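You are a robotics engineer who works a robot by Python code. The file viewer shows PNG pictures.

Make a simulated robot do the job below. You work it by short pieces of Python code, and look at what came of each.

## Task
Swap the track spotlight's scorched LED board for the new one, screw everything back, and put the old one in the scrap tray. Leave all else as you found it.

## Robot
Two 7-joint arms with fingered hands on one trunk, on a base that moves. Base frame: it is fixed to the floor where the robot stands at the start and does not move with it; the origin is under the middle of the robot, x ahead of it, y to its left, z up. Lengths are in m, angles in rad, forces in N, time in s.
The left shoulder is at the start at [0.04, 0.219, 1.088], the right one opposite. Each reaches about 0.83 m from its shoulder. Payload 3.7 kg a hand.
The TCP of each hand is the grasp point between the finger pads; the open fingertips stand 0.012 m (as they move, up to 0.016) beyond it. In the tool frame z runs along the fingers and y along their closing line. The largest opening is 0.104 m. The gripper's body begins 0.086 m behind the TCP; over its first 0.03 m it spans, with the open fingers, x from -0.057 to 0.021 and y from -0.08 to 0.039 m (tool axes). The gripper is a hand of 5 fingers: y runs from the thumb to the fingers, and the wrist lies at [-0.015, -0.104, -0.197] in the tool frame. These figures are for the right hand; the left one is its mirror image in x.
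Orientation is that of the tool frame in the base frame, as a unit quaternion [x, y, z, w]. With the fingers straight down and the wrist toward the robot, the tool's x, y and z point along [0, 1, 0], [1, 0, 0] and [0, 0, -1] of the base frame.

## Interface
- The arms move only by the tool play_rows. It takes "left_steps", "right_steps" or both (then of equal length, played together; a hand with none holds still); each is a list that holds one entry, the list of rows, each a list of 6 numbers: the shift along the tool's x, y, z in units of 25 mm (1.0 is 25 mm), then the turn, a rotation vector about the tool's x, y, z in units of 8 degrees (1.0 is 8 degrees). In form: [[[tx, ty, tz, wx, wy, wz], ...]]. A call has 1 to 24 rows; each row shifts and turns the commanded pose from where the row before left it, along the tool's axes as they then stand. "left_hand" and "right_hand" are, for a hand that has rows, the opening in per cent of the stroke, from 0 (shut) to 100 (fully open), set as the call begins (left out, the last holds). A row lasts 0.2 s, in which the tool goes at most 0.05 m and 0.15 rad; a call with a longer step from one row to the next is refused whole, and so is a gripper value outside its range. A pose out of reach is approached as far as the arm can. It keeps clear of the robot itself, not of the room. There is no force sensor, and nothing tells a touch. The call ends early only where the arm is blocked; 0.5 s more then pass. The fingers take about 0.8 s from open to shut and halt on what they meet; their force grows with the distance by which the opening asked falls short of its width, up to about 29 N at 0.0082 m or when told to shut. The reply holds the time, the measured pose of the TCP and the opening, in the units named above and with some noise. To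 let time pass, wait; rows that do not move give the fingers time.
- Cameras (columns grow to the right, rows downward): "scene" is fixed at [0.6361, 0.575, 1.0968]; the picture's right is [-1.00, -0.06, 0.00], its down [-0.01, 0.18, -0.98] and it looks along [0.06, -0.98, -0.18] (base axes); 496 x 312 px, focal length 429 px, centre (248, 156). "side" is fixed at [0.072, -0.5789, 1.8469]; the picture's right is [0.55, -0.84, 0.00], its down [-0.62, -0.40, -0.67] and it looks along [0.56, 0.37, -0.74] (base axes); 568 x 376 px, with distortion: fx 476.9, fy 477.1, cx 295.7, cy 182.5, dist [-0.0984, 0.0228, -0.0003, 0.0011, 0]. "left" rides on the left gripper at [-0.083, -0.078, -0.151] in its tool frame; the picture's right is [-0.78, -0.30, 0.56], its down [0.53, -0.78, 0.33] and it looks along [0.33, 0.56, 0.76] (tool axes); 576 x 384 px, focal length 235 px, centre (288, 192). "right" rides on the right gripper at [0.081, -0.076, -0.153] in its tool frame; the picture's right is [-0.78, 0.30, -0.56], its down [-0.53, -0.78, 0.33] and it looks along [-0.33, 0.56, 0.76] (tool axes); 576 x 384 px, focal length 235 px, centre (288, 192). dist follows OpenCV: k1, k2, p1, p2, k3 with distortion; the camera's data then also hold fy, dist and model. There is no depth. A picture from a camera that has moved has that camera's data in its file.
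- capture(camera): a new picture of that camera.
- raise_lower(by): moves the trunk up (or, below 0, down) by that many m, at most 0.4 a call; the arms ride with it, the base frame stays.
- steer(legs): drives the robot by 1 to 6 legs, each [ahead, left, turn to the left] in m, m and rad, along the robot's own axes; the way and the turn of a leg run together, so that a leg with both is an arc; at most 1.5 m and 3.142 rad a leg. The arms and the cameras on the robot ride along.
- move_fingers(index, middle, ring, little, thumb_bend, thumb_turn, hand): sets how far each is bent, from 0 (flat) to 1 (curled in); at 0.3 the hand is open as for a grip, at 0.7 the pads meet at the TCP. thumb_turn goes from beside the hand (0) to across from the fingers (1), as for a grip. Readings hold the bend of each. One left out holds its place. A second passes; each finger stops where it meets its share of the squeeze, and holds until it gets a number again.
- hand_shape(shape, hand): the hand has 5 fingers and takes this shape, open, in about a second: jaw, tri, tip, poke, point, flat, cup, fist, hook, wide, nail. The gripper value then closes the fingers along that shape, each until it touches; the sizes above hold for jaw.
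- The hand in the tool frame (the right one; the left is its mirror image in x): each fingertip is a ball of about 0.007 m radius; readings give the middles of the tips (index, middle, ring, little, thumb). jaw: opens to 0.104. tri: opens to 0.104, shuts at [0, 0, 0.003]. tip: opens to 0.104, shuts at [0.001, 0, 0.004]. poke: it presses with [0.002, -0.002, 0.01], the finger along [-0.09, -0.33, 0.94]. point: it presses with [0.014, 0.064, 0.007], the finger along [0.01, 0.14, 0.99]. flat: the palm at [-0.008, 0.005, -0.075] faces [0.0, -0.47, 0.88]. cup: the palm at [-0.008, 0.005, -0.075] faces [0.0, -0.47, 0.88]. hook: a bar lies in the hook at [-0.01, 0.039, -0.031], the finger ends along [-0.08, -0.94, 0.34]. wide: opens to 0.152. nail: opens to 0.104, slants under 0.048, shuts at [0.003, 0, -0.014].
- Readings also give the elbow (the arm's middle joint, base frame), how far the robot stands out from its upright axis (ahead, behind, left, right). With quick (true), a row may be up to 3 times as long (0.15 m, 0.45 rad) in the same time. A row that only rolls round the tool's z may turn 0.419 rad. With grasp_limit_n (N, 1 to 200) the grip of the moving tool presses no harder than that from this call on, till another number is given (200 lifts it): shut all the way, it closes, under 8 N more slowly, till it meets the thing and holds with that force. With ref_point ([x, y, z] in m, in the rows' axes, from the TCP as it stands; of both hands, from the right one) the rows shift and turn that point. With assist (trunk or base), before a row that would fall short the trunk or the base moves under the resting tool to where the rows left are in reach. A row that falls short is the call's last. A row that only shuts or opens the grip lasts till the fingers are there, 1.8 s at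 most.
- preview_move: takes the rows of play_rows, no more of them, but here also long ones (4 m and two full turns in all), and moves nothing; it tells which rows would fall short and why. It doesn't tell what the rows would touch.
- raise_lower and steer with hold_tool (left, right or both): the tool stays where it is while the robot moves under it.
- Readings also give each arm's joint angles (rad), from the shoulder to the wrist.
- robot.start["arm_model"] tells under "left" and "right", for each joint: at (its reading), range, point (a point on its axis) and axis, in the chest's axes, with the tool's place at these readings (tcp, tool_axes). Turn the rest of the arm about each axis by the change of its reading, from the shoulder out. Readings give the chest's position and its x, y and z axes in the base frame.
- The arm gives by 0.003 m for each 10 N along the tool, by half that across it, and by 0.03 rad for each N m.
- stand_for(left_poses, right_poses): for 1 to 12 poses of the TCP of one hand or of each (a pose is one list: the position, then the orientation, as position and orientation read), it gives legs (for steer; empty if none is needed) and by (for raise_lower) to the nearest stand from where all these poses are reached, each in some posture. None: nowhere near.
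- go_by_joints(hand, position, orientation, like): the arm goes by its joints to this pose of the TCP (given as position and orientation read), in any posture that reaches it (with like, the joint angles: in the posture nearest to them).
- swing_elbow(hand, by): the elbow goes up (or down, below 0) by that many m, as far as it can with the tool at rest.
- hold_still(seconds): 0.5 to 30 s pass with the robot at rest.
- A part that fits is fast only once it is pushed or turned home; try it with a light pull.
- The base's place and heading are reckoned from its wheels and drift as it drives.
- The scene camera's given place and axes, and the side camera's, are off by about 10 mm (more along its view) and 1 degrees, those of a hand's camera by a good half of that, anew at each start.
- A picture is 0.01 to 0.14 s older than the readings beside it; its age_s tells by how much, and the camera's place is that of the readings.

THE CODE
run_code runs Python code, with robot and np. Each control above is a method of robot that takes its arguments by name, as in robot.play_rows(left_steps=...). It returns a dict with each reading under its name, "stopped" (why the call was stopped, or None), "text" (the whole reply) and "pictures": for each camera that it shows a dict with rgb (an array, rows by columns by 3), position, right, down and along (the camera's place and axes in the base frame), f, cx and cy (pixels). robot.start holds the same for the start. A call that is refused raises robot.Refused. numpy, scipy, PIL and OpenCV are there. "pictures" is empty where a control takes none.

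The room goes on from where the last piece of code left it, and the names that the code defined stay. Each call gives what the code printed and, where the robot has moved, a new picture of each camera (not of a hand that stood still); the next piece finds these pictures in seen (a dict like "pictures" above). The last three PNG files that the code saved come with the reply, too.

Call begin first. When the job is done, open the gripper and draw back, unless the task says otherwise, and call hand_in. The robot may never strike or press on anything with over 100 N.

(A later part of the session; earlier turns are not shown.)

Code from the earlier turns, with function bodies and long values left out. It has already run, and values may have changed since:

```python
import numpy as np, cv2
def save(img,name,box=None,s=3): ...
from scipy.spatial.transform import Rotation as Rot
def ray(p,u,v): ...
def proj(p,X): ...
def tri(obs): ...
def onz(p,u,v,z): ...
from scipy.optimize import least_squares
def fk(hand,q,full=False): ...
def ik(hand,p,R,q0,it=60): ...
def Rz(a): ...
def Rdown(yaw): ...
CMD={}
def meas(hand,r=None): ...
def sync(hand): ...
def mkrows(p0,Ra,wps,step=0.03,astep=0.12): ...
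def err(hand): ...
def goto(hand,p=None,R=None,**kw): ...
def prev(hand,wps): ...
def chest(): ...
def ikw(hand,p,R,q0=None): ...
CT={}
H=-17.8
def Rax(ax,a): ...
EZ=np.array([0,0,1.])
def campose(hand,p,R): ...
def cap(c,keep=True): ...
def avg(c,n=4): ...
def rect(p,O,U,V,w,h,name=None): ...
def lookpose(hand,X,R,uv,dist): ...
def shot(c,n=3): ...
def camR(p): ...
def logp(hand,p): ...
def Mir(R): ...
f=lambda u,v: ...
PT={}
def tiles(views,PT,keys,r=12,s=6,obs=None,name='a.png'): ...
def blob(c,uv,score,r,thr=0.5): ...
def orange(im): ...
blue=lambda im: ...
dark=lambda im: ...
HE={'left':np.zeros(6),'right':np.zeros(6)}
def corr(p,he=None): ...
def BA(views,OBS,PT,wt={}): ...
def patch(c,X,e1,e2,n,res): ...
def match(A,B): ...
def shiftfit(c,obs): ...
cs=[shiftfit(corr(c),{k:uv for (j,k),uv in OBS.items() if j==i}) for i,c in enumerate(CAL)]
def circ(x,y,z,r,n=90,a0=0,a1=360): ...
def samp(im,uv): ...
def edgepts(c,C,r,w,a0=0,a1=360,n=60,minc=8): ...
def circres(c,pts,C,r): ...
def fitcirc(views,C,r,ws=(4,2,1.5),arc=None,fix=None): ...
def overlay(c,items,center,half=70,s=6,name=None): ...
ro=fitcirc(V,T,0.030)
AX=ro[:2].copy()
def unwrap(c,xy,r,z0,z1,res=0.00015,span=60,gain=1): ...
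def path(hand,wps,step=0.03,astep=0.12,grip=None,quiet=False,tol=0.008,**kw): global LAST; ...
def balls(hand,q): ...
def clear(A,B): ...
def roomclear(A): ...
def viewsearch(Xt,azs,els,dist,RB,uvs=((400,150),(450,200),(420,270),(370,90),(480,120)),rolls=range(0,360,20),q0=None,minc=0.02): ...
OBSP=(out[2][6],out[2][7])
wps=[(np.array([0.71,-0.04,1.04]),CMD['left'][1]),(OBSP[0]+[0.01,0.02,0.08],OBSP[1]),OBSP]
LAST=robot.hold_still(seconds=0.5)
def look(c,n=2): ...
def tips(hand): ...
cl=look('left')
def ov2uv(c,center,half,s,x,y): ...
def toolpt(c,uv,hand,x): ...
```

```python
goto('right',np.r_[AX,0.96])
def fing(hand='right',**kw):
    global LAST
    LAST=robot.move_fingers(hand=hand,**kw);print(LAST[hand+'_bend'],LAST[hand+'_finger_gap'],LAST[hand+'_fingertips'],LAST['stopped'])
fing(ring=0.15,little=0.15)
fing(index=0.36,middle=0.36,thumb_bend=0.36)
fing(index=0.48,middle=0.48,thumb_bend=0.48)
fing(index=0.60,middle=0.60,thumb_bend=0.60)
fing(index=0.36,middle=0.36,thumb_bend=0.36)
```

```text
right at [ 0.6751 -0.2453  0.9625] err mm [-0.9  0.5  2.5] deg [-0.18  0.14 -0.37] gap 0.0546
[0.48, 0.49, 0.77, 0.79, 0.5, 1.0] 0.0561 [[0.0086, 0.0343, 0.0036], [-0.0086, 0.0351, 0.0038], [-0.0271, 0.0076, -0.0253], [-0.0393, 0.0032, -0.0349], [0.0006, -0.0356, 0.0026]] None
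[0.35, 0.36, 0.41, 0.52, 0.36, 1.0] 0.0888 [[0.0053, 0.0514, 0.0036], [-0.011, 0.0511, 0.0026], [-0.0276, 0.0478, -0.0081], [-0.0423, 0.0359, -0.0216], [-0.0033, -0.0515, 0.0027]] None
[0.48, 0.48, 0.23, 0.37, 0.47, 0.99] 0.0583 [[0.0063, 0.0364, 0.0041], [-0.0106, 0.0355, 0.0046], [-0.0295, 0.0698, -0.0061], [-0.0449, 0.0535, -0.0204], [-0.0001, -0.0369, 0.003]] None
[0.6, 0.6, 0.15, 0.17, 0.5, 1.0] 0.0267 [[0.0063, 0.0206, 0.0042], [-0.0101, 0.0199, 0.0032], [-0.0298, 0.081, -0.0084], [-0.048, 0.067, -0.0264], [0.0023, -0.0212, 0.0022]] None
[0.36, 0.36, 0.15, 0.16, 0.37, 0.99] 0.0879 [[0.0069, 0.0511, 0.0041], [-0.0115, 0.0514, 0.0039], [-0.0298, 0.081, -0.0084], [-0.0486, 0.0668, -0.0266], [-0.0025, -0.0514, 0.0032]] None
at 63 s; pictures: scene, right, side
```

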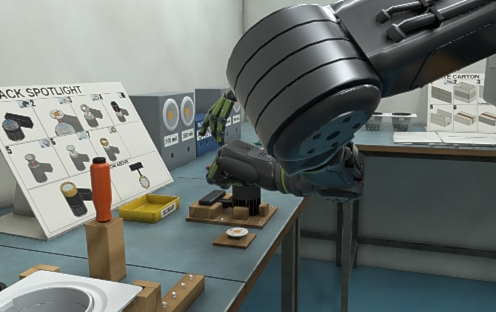

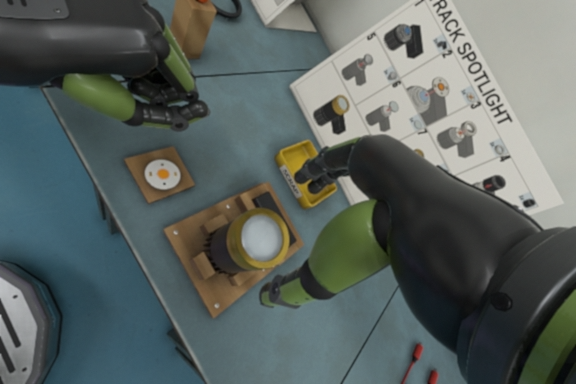

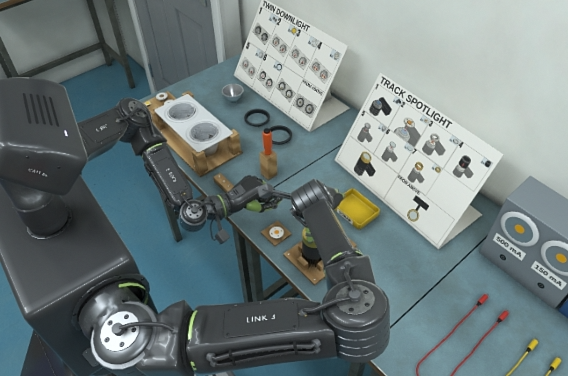

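```python
def toolpose(hand,p=None):
    p=p or cap(hand,False);R=camR(p)@CT[hand][1].T;return np.array(p['position'])-R@CT[hand][0],R
def settle(hand,p,R,n=2,tol=0.0004,**kw):
    for i in range(n):
        pm,Rm=toolpose(hand);dp=p-pm;dR=R@Rm.T
        if np.linalg.norm(dp)<tol and Rot.from_matrix(dR).magnitude()<0.003:break
        if np.linalg.norm(dp)>0.008: print('settle: far',dp);return
        goto(hand,CMD[hand][0]+dp,dR@CMD[hand][1],quiet=True,**kw)
    pm,Rm=toolpose(hand);CMD[hand]=(np.array(p,float),R)
    print('settled',hand,np.round((pm-p)*1000,2),np.round(np.degrees(Rot.from_matrix(Rm@R.T).as_rotvec()),2))
OFF=np.array([-0.002,0.0003,0])
def lp(psi,z,xy=None,off=None):
    R=Rdown(H+psi);return np.r_[AX if xy is None else xy,z]-R@(OFF if off is None else off),R
def arc(p0,p1,z0,z1,d=6.5,**kw):
    n=int(np.ceil(abs(p1-p0)/d));return [lp(p0+(p1-p0)*i/n,z0+(z1-z0)*i/n,**kw) for i in range(1,n+1)]
path('right',arc(35,-60,0.96,0.945))
settle('right',*lp(-60,0.945))
c=look('right');x=fitcirc([c],ro[:3],ro[3],ws=(3,2,1.5),fix=[3]);print((x-ro)*1000)
goto('right',*lp(-60,0.880),step=0.015);settle('right',*lp(-60,0.880))
cr=look('right');cl=look('left');REF=cl
save(np.hstack([overlay(cl,[tips('right')],np.r_[AX,0.88],110,4),overlay(cr,[tips('right'),circ(*ro)],np.r_[AX,0.88],110,4)]),'a.png',s=1)
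```

```text
right at [ 0.6773 -0.2436  0.9468] err mm [-0.6  1.5  1.8] deg [-0.04  0.34  0.09] gap 0.088
settled right [-0.16 -1.9   1.67] [ 0.01 -0.29 -0.03]
circle [ 0.6756 -0.2476  0.9152  0.0286] mad mm 0.08
[-0.4268 -1.7676 -0.6503 -0.    ]
right at [ 0.678  -0.2473  0.8812] err mm [ 0.1 -2.2  1.2] deg [-0.08 -0.35  0.09] gap 0.088
settled right [ 0.1  -0.16  0.52] [ 0.01 -0.25  0.02]
at 71 s; pictures: scene, right, side, a.png
```

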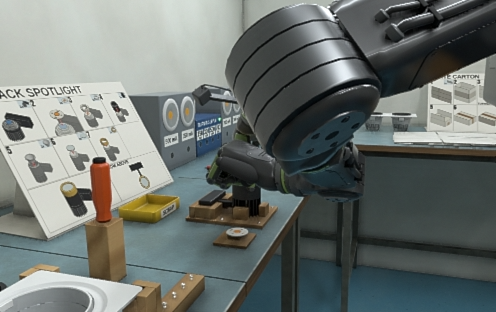

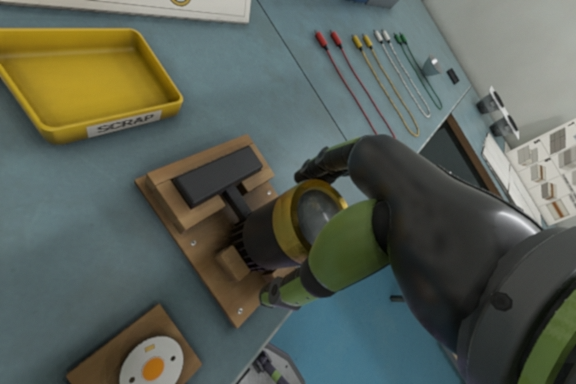

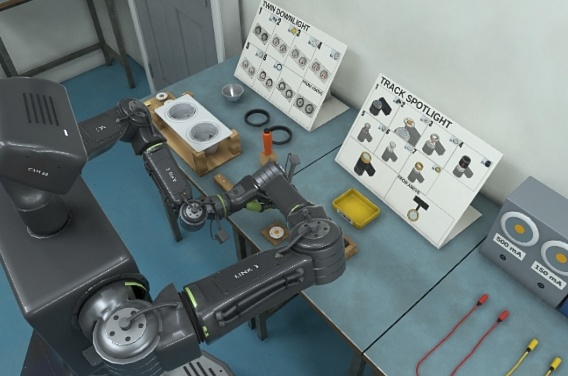

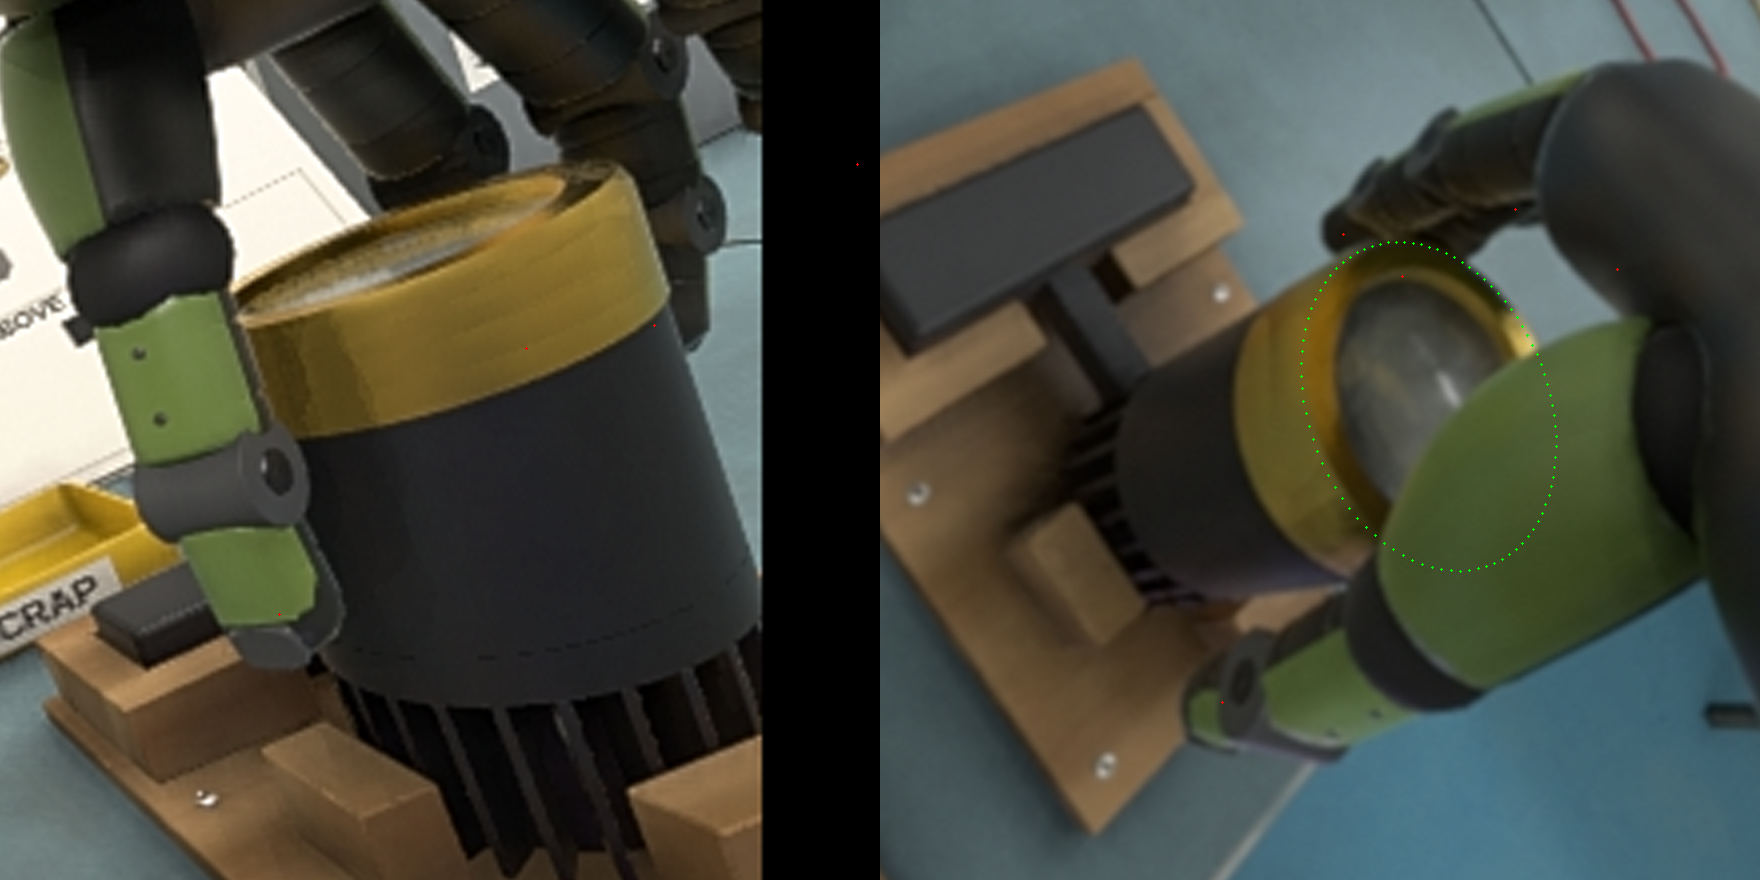

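```python
PT['s4']=PT['s2']+PT['s3']-PT['s1']
u=blob(cr,proj(cr,PT['s4']),blue,5);u2=blob(cs[2],proj(cs[2],PT['s4']),blue,5);u3=blob(cs[3],proj(cs[3],PT['s4']),blue,4);u5=blob(cs[5],proj(cs[5],PT['s4']),blue,4)
print(PT['s4'],tri([(cs[3],*u3),(cs[5],*u5)]),proj(cr,PT['s4'])-u)
LM=['s1','s2','s3','s4']
def detect(c,keys=None):
    o={};im=c['rgb'].astype(float)
    for k in keys or LM:
        u=proj(c,PT[k])
        if not(8<u[0]<568 and 8<u[1]<376) or (PT[k]-c['position'])@c['along']<0.05:continue
        b=blob(c,u,orange if k=='led' else blue,18 if k=='led' else 5)
        if b is None or not np.isfinite(b).all() or np.linalg.norm(b-u)>4:continue
        if k!='led':
            x,y=int(b[0]),int(b[1]);w=im[y-6:y+7,x-6:x+7];ring=np.r_[w[0],w[-1],w[:,0],w[:,-1]]
            if np.mean(ring[:,0]>ring[:,2]*1.3)<0.75 or w[4:9,4:9,2].max()<np.median(ring[:,2])+25:continue
        o[k]=b
    return o
def reloc(c,keys=None,verbose=False):
    o=detect(c,keys);Rc=camR(c)
    def mk(x):
        q=dict(c);q['position']=c['position']+x[:3];q['right'],q['down'],q['along']=(cv2.Rodrigues(x[3:].copy())[0]@Rc).T;return q
    if not o: c['n']=0;return c
    s=least_squares(lambda x:np.r_[np.ravel([(proj(mk(x),PT[k])-uv)/0.25 for k,uv in o.items()]),x[:3]/0.001,x[3:]/0.002],np.zeros(6),x_scale=.001,loss='soft_l1')
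    q=mk(s.x);q['n']=len(o)
    if verbose:print('reloc',list(o),np.round(s.x*1000,2),'res',np.round(s.fun[:-6]*.25,2))
    return q
def tool_from(c):
    h=c['cam'];he=HE[h];Rc=camR(c)@cv2.Rodrigues(np.array(he[3:6]))[0].T;pos=c['position']-Rc@he[:3]
    R=Rc@CT[h][1].T;return pos-R@CT[h][0],R
def where(hand='right',keys=None,verbose=True):
    c=reloc(look(hand),keys,verbose);p,R=tool_from(c)
    print(hand,'seen - cmd mm',np.round((p-CMD[hand][0])*1000,2),'deg',np.round(np.degrees(Rot.from_matrix(R@CMD[hand][1].T).as_rotvec()),2),'n',c['n']);return c,p,R
for z in(0.880,0.883,0.886,0.883,0.880):
    goto('right',*lp(-60,z),quiet=True);where()
```

```text
[ 0.6961 -0.3028  0.81  ] (array([ 0.697 , -0.3035,  0.809 ]), [array([-0. ,  0.1]), array([-0. , -0.1])]) [-0.1001  0.8146]
reloc ['s1', 's3', 's4'] [-0.51  0.31  0.1   0.58  0.23 -0.87] res [-0.08  0.31  0.29 -0.21 -0.16 -0.01]
right seen - cmd mm [-0.4   0.28  0.69] deg [ 0.04 -0.24 -0.02] n 3
reloc ['s1', 's3', 's4'] [-0.24 -0.59  0.73 -0.43  0.29  0.72] res [ 0.02  0.15  0.16 -0.04 -0.2  -0.18]
right seen - cmd mm [-1.02  0.68  1.34] deg [-0.1  -0.15  0.02] n 3
reloc ['s1', 's3', 's4'] [ 0.16  0.9   1.14  0.11 -0.33 -0.99] res [-0.28  1.22  0.31 -0.11 -0.01 -0.24]
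right seen - cmd mm [-0.99  1.27 -0.26] deg [-0.08 -0.14 -0.13] n 3
reloc ['s1', 's3', 's4'] [-0.25  0.96 -0.06  0.93  0.05 -0.17] res [-0.08  0.18  0.24 -0.05 -0.18 -0.09]
right seen - cmd mm [-0.35  0.61  1.35] deg [-0.05 -0.25 -0.05] n 3
reloc ['s1', 's3', 's4'] [-0.59  1.23  0.79  0.38  0.24 -1.58] res [-0.25  1.5   0.46 -0.13 -0.03 -0.13]
right seen - cmd mm [-0.52  0.29  0.07] deg [-0.1  -0.18  0.01] n 3
at 73 s; pictures: scene, side
```

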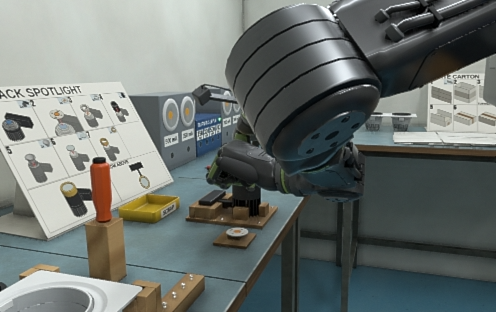

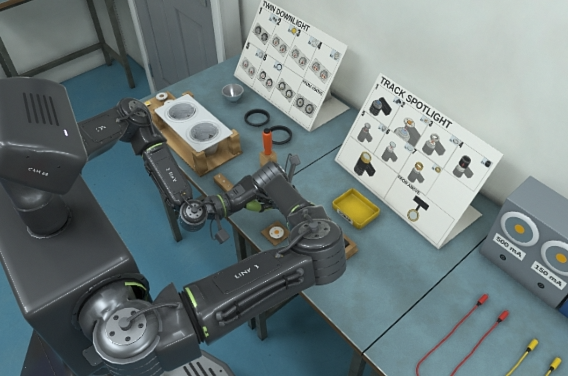

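```python
def adj(hand,dp,dr=(0,0,0)):
    CMD[hand]=(CMD[hand][0]+np.array(dp)/1000,Rot.from_rotvec(np.radians(dr)).as_matrix()@CMD[hand][1])
adj('right',(-0.6,0.6,0.6),(-0.05,-0.2,0));goto('right',*lp(-60,0.880),quiet=True)
fing(index=0.43,middle=0.43,thumb_bend=0.43)
fing(index=0.7,middle=0.7,thumb_bend=0.7)
c0=look('left');where()
path('right',arc(-60,-20,0.880,0.8803,d=4))
print(LAST['right_fingertips'],LAST['right_bend']);cr,_,_=where();c1=look('left')
def two(c0,c1,ctr=None,half=110,s=4,name='a.png'):
    ctr=np.r_[AX,0.875] if ctr is None else ctr
    save(np.hstack([overlay(c0,[],ctr,half,s),overlay(c1,[],ctr,half,s)]),name,s=1)
two(c0,c1)
```

```text
[0.43, 0.43, 0.15, 0.16, 0.42, 0.99] 0.0702 [[0.0056, 0.0413, 0.0036], [-0.0104, 0.042, 0.0051], [-0.0298, 0.081, -0.0084], [-0.0486, 0.0668, -0.0266], [-0.0016, -0.0427, 0.0031]] None
[0.45, 0.46, 0.15, 0.16, 0.63, 0.99] 0.0508 [[0.0101, 0.0341, 0.0082], [-0.0147, 0.0339, 0.0101], [-0.0298, 0.081, -0.0084], [-0.0486, 0.0668, -0.0266], [0.0014, -0.03, 0.0062]] None
reloc ['s1', 's3', 's4'] [-1.   -0.93 -0.52 -0.15  0.91  1.41] res [ 0.25 -0.24 -0.1   0.16 -0.06  0.07]
right seen - cmd mm [0.18 1.88 1.37] deg [ 0.2  -0.1   0.51] n 3
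right at [ 0.6778 -0.2394  0.8806] err mm [0.8 4.7 0.3] deg [ 0.05  0.15 -0.4 ] gap 0.0412
[[0.0102, 0.032, 0.0082], [-0.017, 0.034, 0.0105], [-0.0298, 0.081, -0.0084], [-0.0486, 0.0668, -0.0266], [0.0136, -0.023, 0.0051]] [0.47, 0.46, 0.15, 0.16, 0.39, 0.94]
reloc ['s1', 's2', 's3'] [-0.2  -0.34 -0.67  0.31 -0.14 -0.89] res [ 0.03 -0.02 -0.18  0.06  0.11 -0.01]
right seen - cmd mm [1.51 4.18 0.85] deg [ 0.04  0.05 -0.5 ] n 3
at 78 s; pictures: scene, right, side, a.png
```

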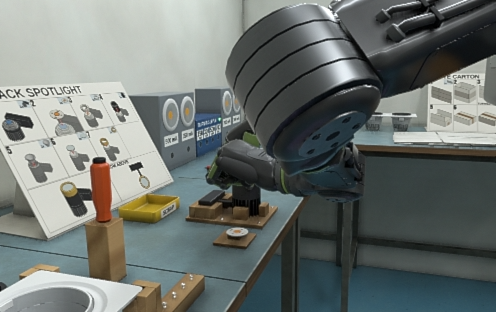

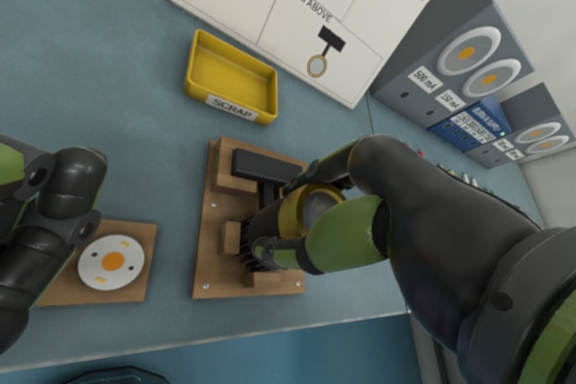

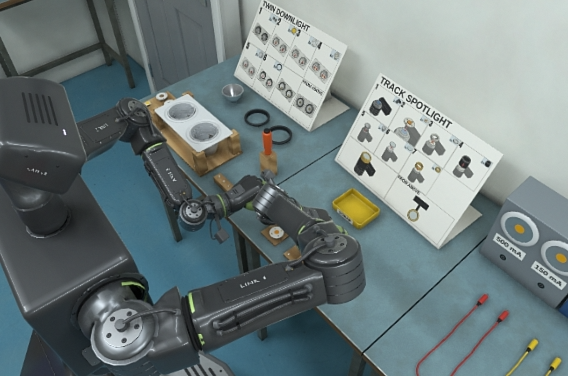

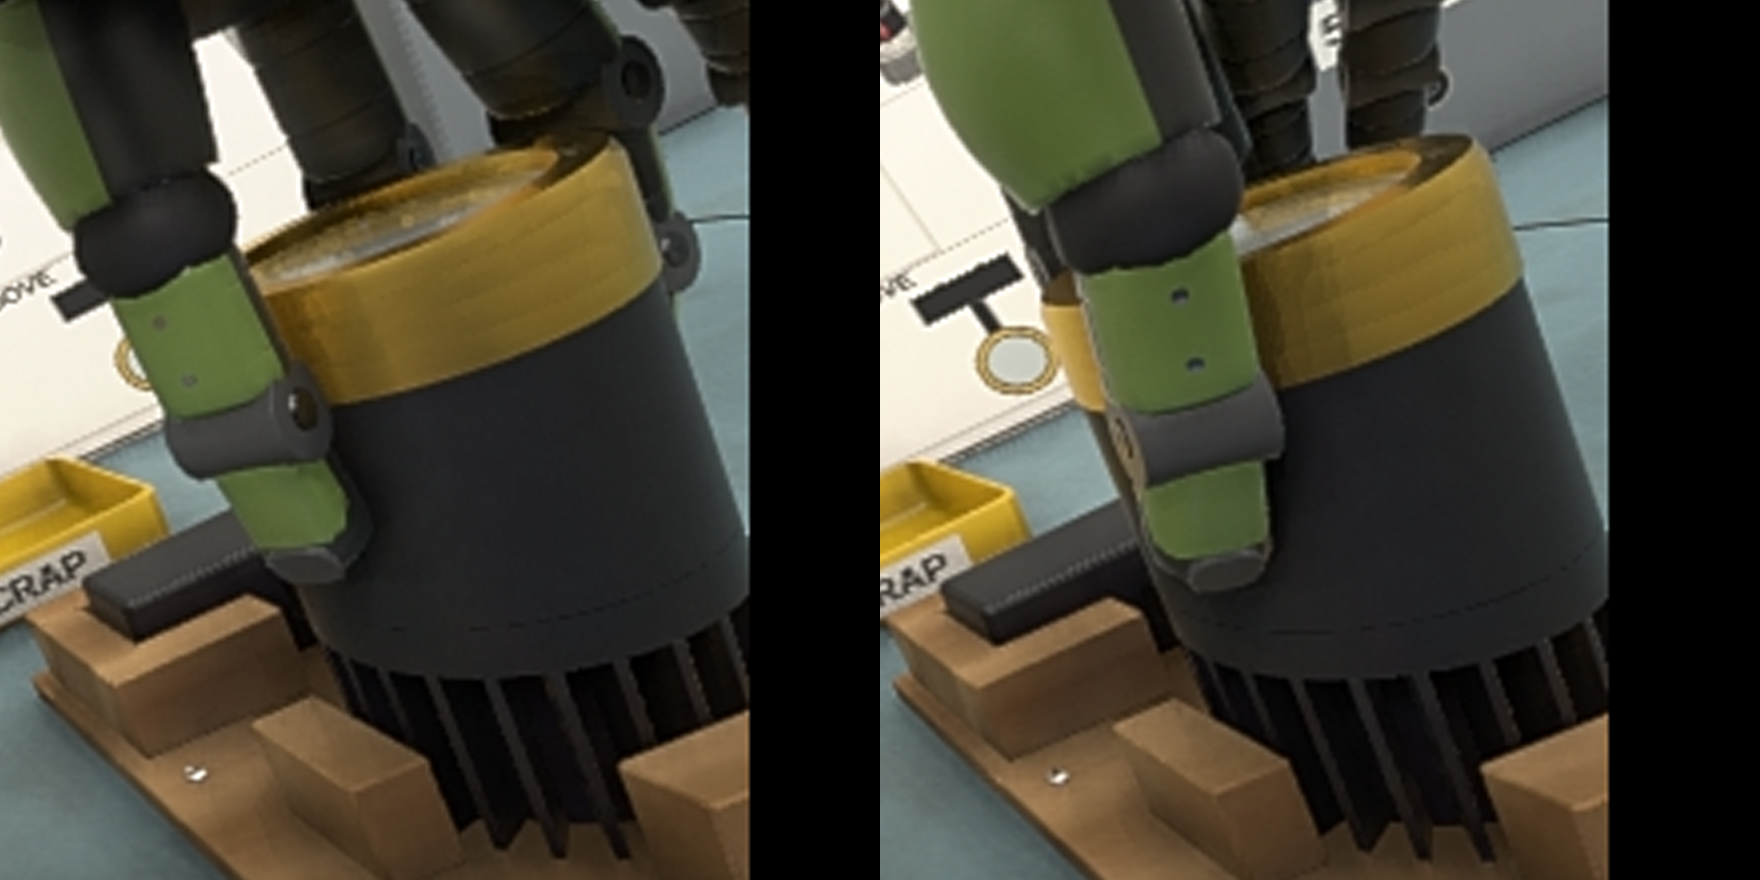

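```python
fing(index=0.36,middle=0.36,thumb_bend=0.36,thumb_turn=1.0)
where()
goto('right',*lp(-20,0.95));
LAST=robot.hand_shape(shape='tri',hand='right')
path('right',arc(-20,-60,0.95,0.95),grip=80)
cr,_,_=where();x=fitcirc([cr],ro[:3],ro[3],ws=(3,2,1.5),fix=[3]);print((x-ro)*1000)
c1=look('left');two(REF,c1)
```

```text
[0.32, 0.36, 0.15, 0.16, 0.35, 1.0] 0.0915 [[0.0062, 0.0549, 0.0043], [-0.0113, 0.0512, 0.0038], [-0.0298, 0.081, -0.0084], [-0.0486, 0.0668, -0.0266], [-0.0033, -0.0508, 0.003]] None
reloc ['s1', 's3'] [ 1.22  0.73 -0.07  0.59 -0.55  0.97] res [ 0.09 -0.   -0.17 -0.04]
right seen - cmd mm [ 0.97 -1.4  -1.64] deg [-0.25 -0.19 -0.36] n 2
right at [ 0.6793 -0.2449  0.9505] err mm [ 2.3 -0.8  0.5] deg [-0.16 -0.2  -0.4 ] gap 0.0938
right at [ 0.679  -0.2453  0.9508] err mm [ 1.1 -0.2  0.8] deg [ 0.1   0.13 -0.03] gap 0.0879
reloc ['s1', 's3', 's4'] [-0.67  0.55 -0.05  0.56  0.68  0.43] res [-0.   -0.02  0.05  0.19 -0.05 -0.12]
right seen - cmd mm [0.55 0.86 0.16] deg [-0.01  0.06 -0.  ] n 3
circle [ 0.6762 -0.2465  0.9162  0.0286] mad mm 0.07
[ 0.1507 -0.7267  0.349  -0.    ]
at 84 s; pictures: scene, right, side, a.png
```

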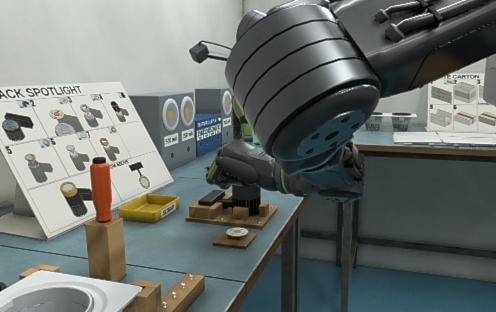

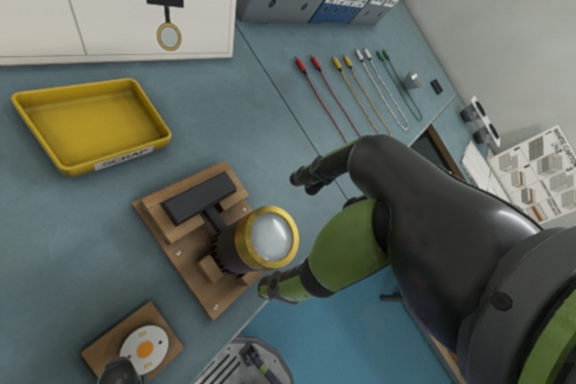

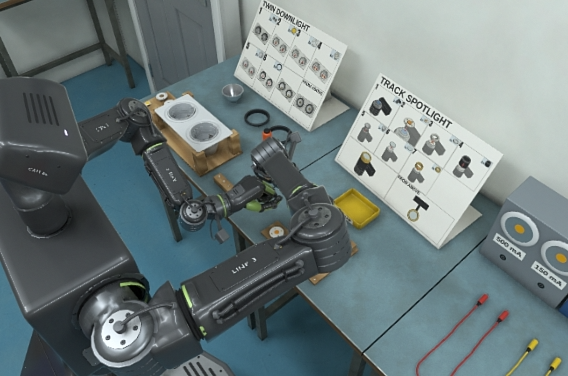

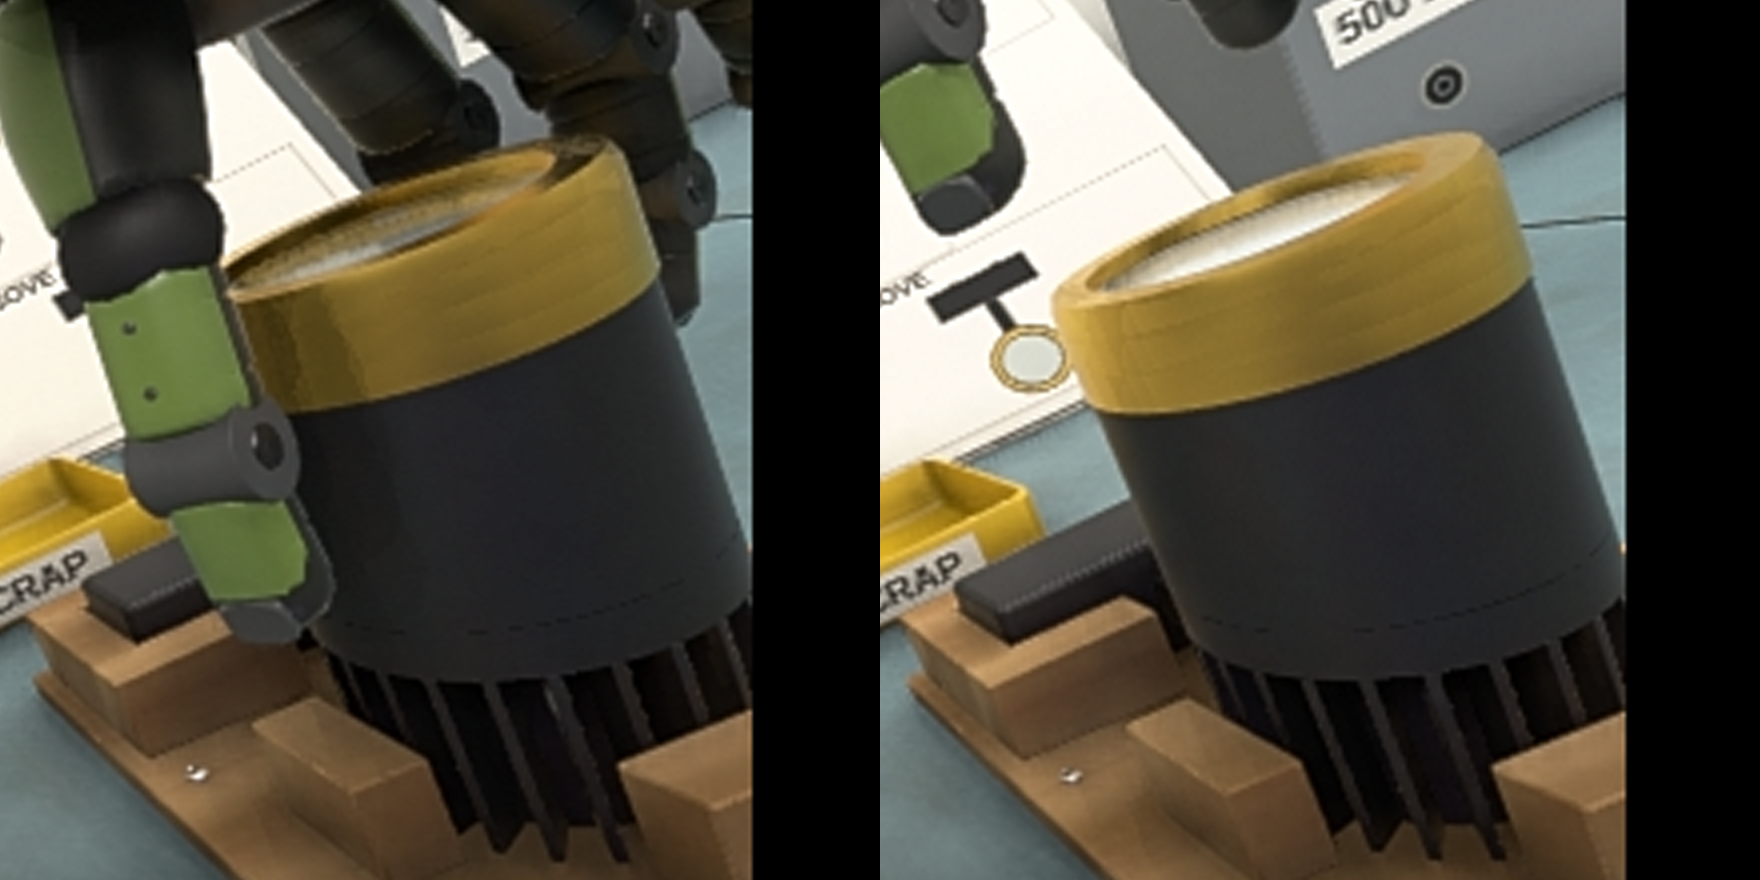

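```python
def detect_quiet():pass
OFF=np.array([0,0.0003,0]);adj('right',(0.5,0,0))
goto('right',*lp(-60,0.890),step=0.015);where()
def hold(hand,grip,n=1,**kw):
    global LAST
    LAST=robot.play_rows(**{hand+'_steps':[[[0.]*6]*n],hand+'_hand':float(grip)},**kw)
    ft=np.array(LAST[hand+'_fingertips'])*1000
    print('gap',LAST[hand+'_finger_gap'],'tips',np.round(ft[[0,1,2,4]],1).tolist(),'err',np.round(err(hand)[0],1),np.round(err(hand)[1],2),LAST['stopped'])
def st(hand='right'):
    ft=np.array(LAST[hand+'_fingertips'])*1000
    print('gap',LAST[hand+'_finger_gap'],'tips',np.round(ft[[0,1,2,4]],1).tolist(),'err',np.round(err(hand)[0],1),np.round(err(hand)[1],2))
hold('right',62);hold('right',0,3);c0=look('left')
for a in(-60,-48,-36):
    path('right',arc(a,a+12,0.890,0.890,d=4),quiet=True);st()
c1=look('left');two(c0,c1)
```

```text
right at [ 0.6763 -0.2453  0.89  ] err mm [0.3 0.2 0. ] deg [0.1  0.13 0.09] gap 0.0837
reloc ['s1', 's3', 's4'] [-0.58 -0.32  0.13 -0.39  0.94  2.03] res [ 0.37 -0.3  -0.37  0.4   0.05 -0.02]
right seen - cmd mm [ 0.27  0.82 -0.68] deg [0.01 0.16 0.13] n 3
gap 0.0675 tips [[7.6, 39.1, 3.8], [-8.6, 38.9, 4.2], [-24.5, -6.9, -55.2], [-0.1, -40.1, 3.0]] err [ 0.6 -0.1  0.2] [-0.01  0.11  0.2 ] None
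gap 0.0448 tips [[8.4, 32.7, 4.1], [-8.9, 33.0, 3.4], [-24.3, -7.4, -62.8], [-0.2, -31.8, 3.1]] err [0.5 0.  0. ] [0.1  0.13 0.2 ] None
gap 0.0444 tips [[8.6, 32.7, 3.6], [-10.7, 31.9, 3.5], [-25.1, -4.4, -64.7], [7.0, -32.2, 2.9]] err [-1.6 -0.4 -1.3] [-0.02  0.11 -0.77]
gap 0.0425 tips [[9.9, 30.9, 4.3], [-7.8, 33.4, 4.0], [-25.1, -4.4, -64.7], [-7.0, -31.6, 2.3]] err [ 4.4  1.  -0.6] [-0.11 -0.04 -0.2 ]
gap 0.0427 tips [[9.9, 30.9, 4.3], [-8.2, 31.6, 3.8], [-25.1, -4.4, -64.7], [-1.3, -33.3, 2.9]] err [ 1.2 -0.7  0.1] [-0.26  0.01 -0.4 ]
at 91 s; pictures: scene, right, side, a.png
```

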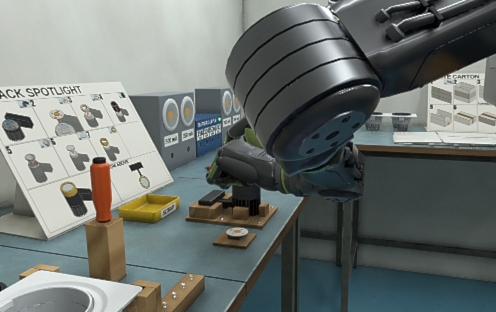

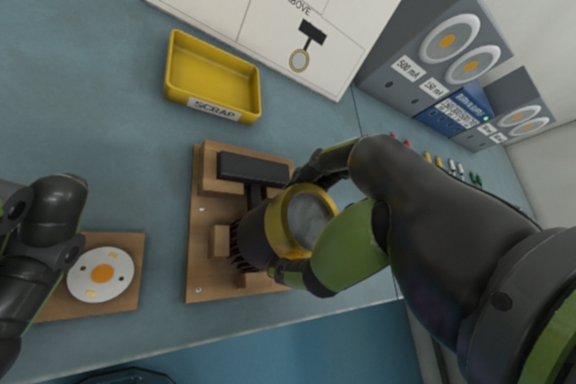

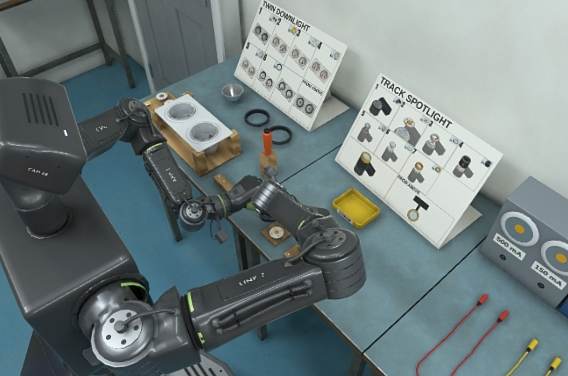

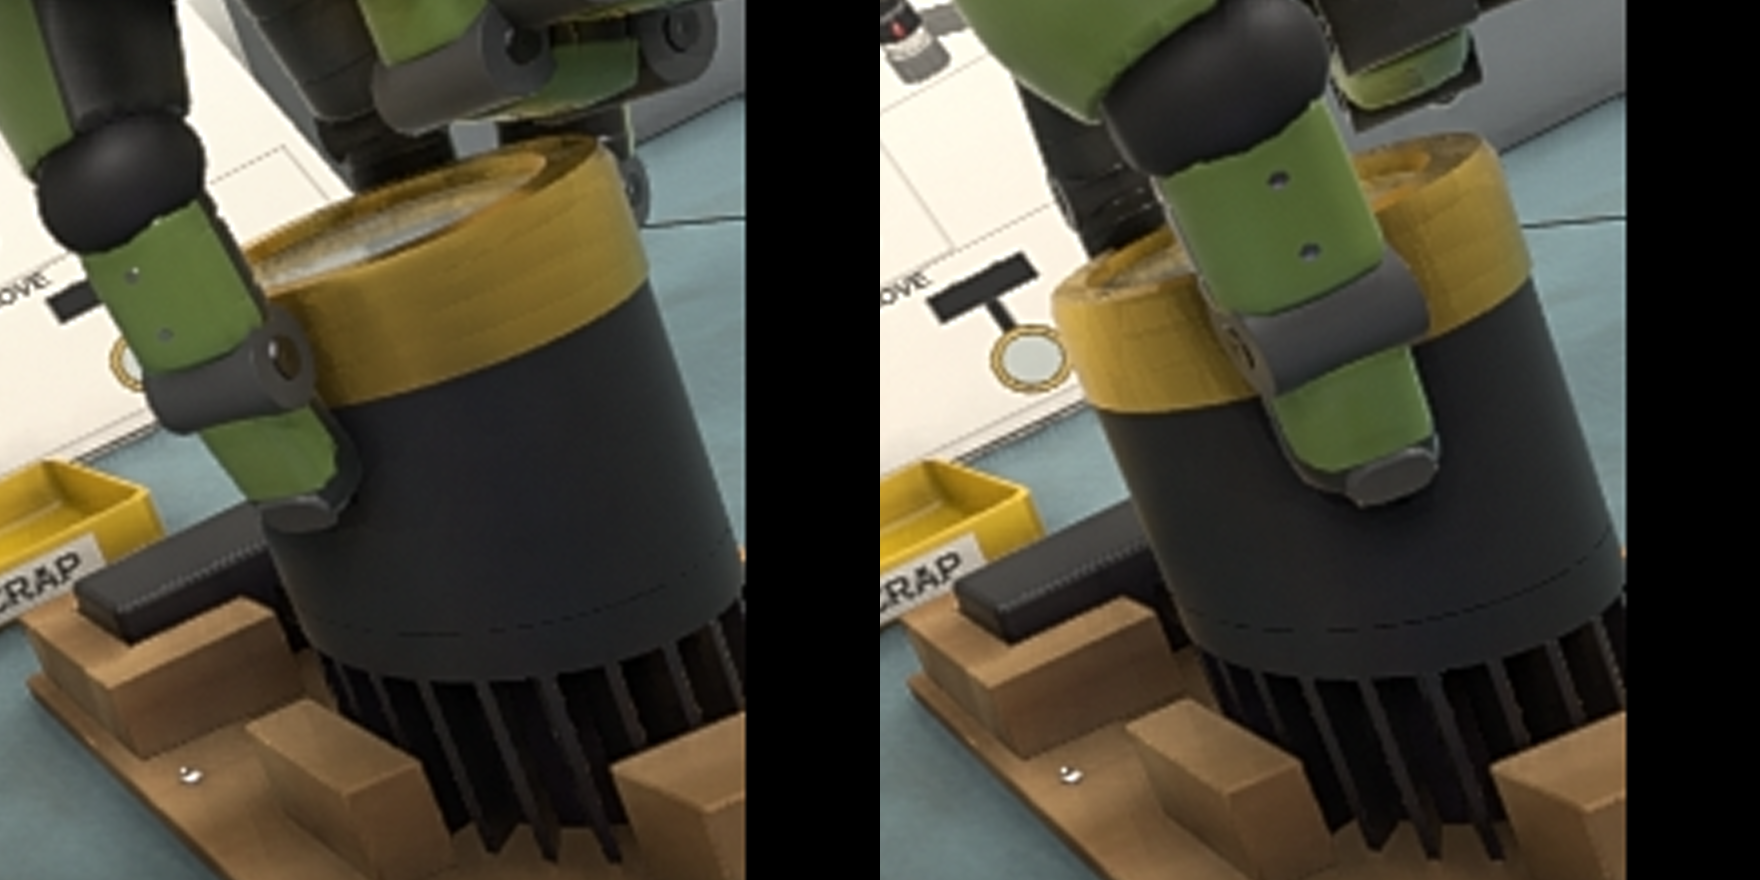

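```python
for a in(-24,-6,12):
    path('right',arc(a,a+18,0.890,0.8902,d=6),quiet=True);st()
hold('right',76,2)
c1=look('left');two(REF,c1)
def edgez(c,r,z0,z1,azs,ch,xy=None,sign=1):
    xy=AX if xy is None else xy;az0=np.degrees(np.arctan2(*(c['position'][:2]-xy)[::-1]));out=[]
    z=np.arange(z0,z1,0.00005);im=c['rgb'].astype(np.float32)
    for a in azs:
        t=np.radians(az0+a);Xs=np.c_[np.full(len(z),xy[0]+r*np.cos(t)),np.full(len(z),xy[1]+r*np.sin(t)),z]
        v=ch(samp(im,proj(c,Xs)[None])[0]);g=sign*(v[12:]-v[:-12]);k=g.argmax();w=np.clip(g-.5*g[k],0,None)*(abs(np.arange(len(g))-k)<20);out.append(w@z[6:-6]/w.sum())
    return np.median(out)*1000
def fixcam(c,ref):
    q=dict(ref);q['rgb']=c['rgb'];o=detect(q,['s1','s3']);o0=detect(ref,['s1','s3'])
    return q,[np.round(o[k]-o0[k],2) for k in o if k in o0]
def rise(c):
    q,d=fixcam(c,REF);az=np.arange(-15,15,1.5)
    print('gold bottom %.2f'%edgez(q,.029,.888,.912,az,lambda v:v[:,0]-v[:,2]),'collar bottom %.2f'%edgez(q,.028,.838,.848,az,lambda v:v.mean(1)),d)
rise(REF);rise(c1)
```

```text
gap 0.0429 tips [[9.3, 32.3, 4.2], [-8.3, 31.8, 4.0], [-25.1, -4.4, -64.7], [2.2, -33.0, 2.6]] err [ 1.1 -0.8  0.1] [-0.13  0.19 -0.12]
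gap 0.0429 tips [[9.3, 32.3, 4.2], [-8.2, 31.3, 3.9], [-25.1, -4.4, -64.7], [2.2, -33.0, 2.6]] err [ 1.1 -0.4  0.1] [-0.24  0.09 -0.36]
gap 0.0427 tips [[9.3, 32.3, 4.2], [-7.8, 31.3, 3.7], [-25.1, -4.4, -64.7], [2.2, -33.0, 2.6]] err [ 0.5 -1.  -0.4] [-0.05 -0.25 -0.02]
gap 0.0791 tips [[9.2, 47.3, 3.1], [-9.0, 47.2, 3.0], [-25.3, -7.6, -54.9], [0.0, -48.1, 3.5]] err [ 0.5 -1.3 -0.4] [-0.05 -0.25 -0.11] None
gold bottom 895.53 collar bottom 843.61 [array([0., 0.]), array([0., 0.])]
gold bottom 896.24 collar bottom 844.44 [array([-0.57,  0.06]), array([1.57, 1.84])]
at 97 s; pictures: scene, right, side, a.png
```

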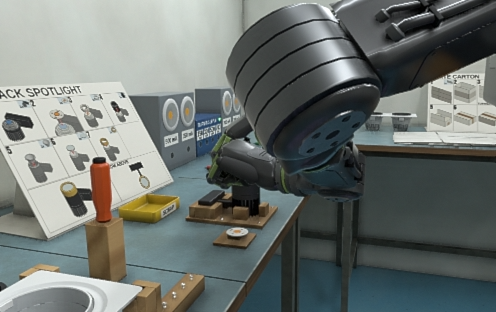

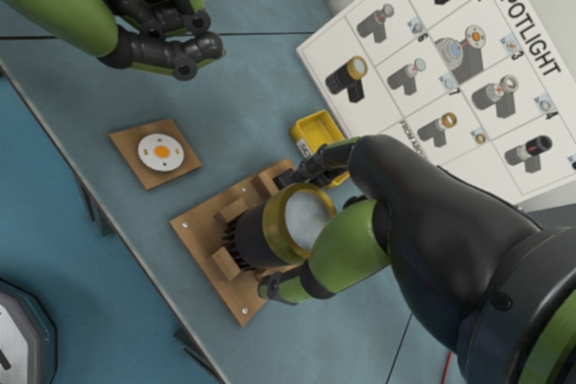

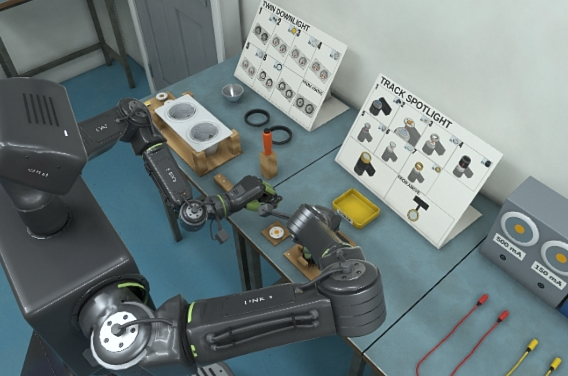

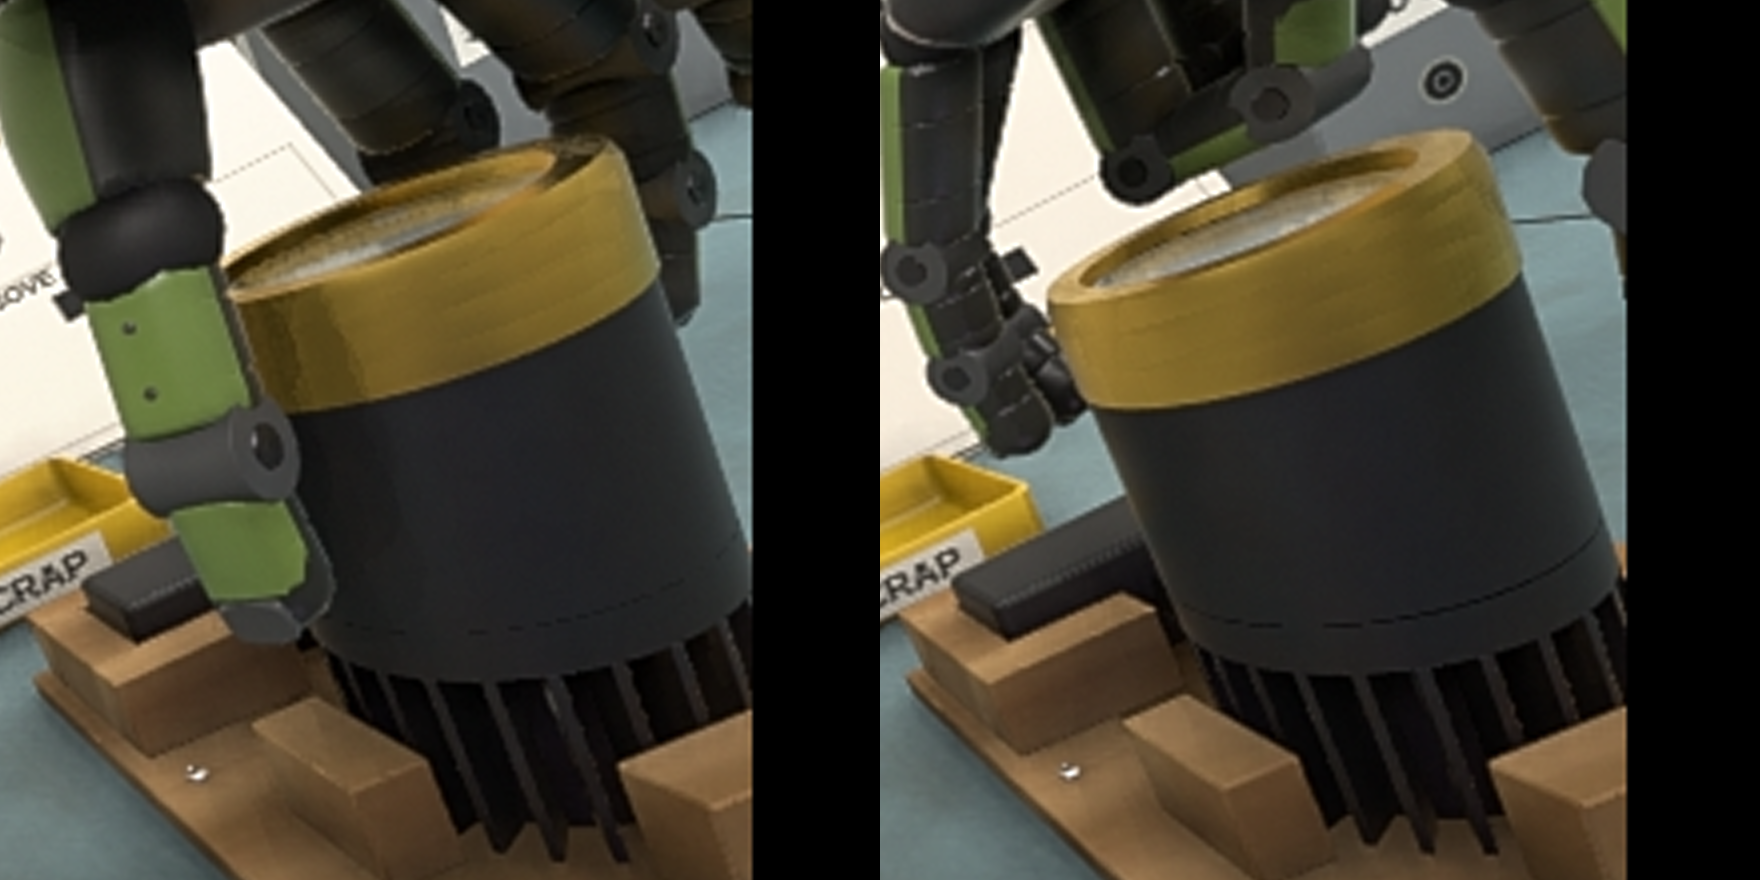

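```python
TURN=90
def stroke(a0,a1,z0,z1,back_from,lift=0.004,opn=76,pre=62,lim=None,d=6,verbose=True,**kw):
    zb=CMD['right'][0][2]
    if back_from is not None and back_from!=a0:
        assert path('right',[lp(back_from,zb+lift,**kw)]+arc(back_from,a0,zb+lift,z0+lift,d=6.8,**kw)+[lp(a0,z0,**kw)],quiet=True,grip=opn)
    global LAST
    LAST=robot.play_rows(right_steps=[[[0.]*6]],right_hand=float(pre))
    LAST=robot.play_rows(right_steps=[[[0.]*6]*2],right_hand=0.,**({} if lim is None else {'grasp_limit_n':lim}))
    ok=path('right',arc(a0,a1,z0,z1,d=d,**kw),quiet=True)
    if verbose:st()
    return ok
def release(opn=76):
    global LAST
    LAST=robot.play_rows(right_steps=[[[0.]*6]*2],right_hand=float(opn))
for i in range(3):
    stroke(-60,30,0.8905+i*.0003,0.8908+i*.0003,30,lim=18);release();TURN+=90
    c1=look('left');print(TURN,end=' ');rise(c1)
two(REF,c1)
```

```text
gap 0.0474 tips [[8.8, 32.2, 3.1], [-8.7, 30.6, 3.9], [-25.2, -3.5, -65.8], [1.1, -33.1, 2.9]] err [ 0.2  0.8 -0.1] [-0.14 -0.18 -0.27]
180 gold bottom 896.08 collar bottom 843.68 [array([-0.52,  0.05]), array([1.56, 1.85])]
gap 0.0477 tips [[9.8, 30.3, 4.2], [-9.1, 30.8, 3.9], [-25.6, -4.1, -64.5], [0.6, -33.6, 2.7]] err [-1.  -0.  -1.1] [-0.14 -0.18 -0.02]
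270 gold bottom 896.09 collar bottom 843.30 [array([-0.13,  0.09]), array([1.3 , 1.68])]
gap 0.0471 tips [[8.8, 31.4, 3.8], [-8.8, 31.8, 3.8], [-25.5, -3.7, -65.2], [-0.3, -34.6, 3.5]] err [-1.2 -0.5 -1. ] [-0.09  0.07 -0.27]
360 gold bottom 896.69 collar bottom 844.00 [array([-0.64,  0.08]), array([1.57, 1.83])]
at 133 s; pictures: scene, side, a.png
```

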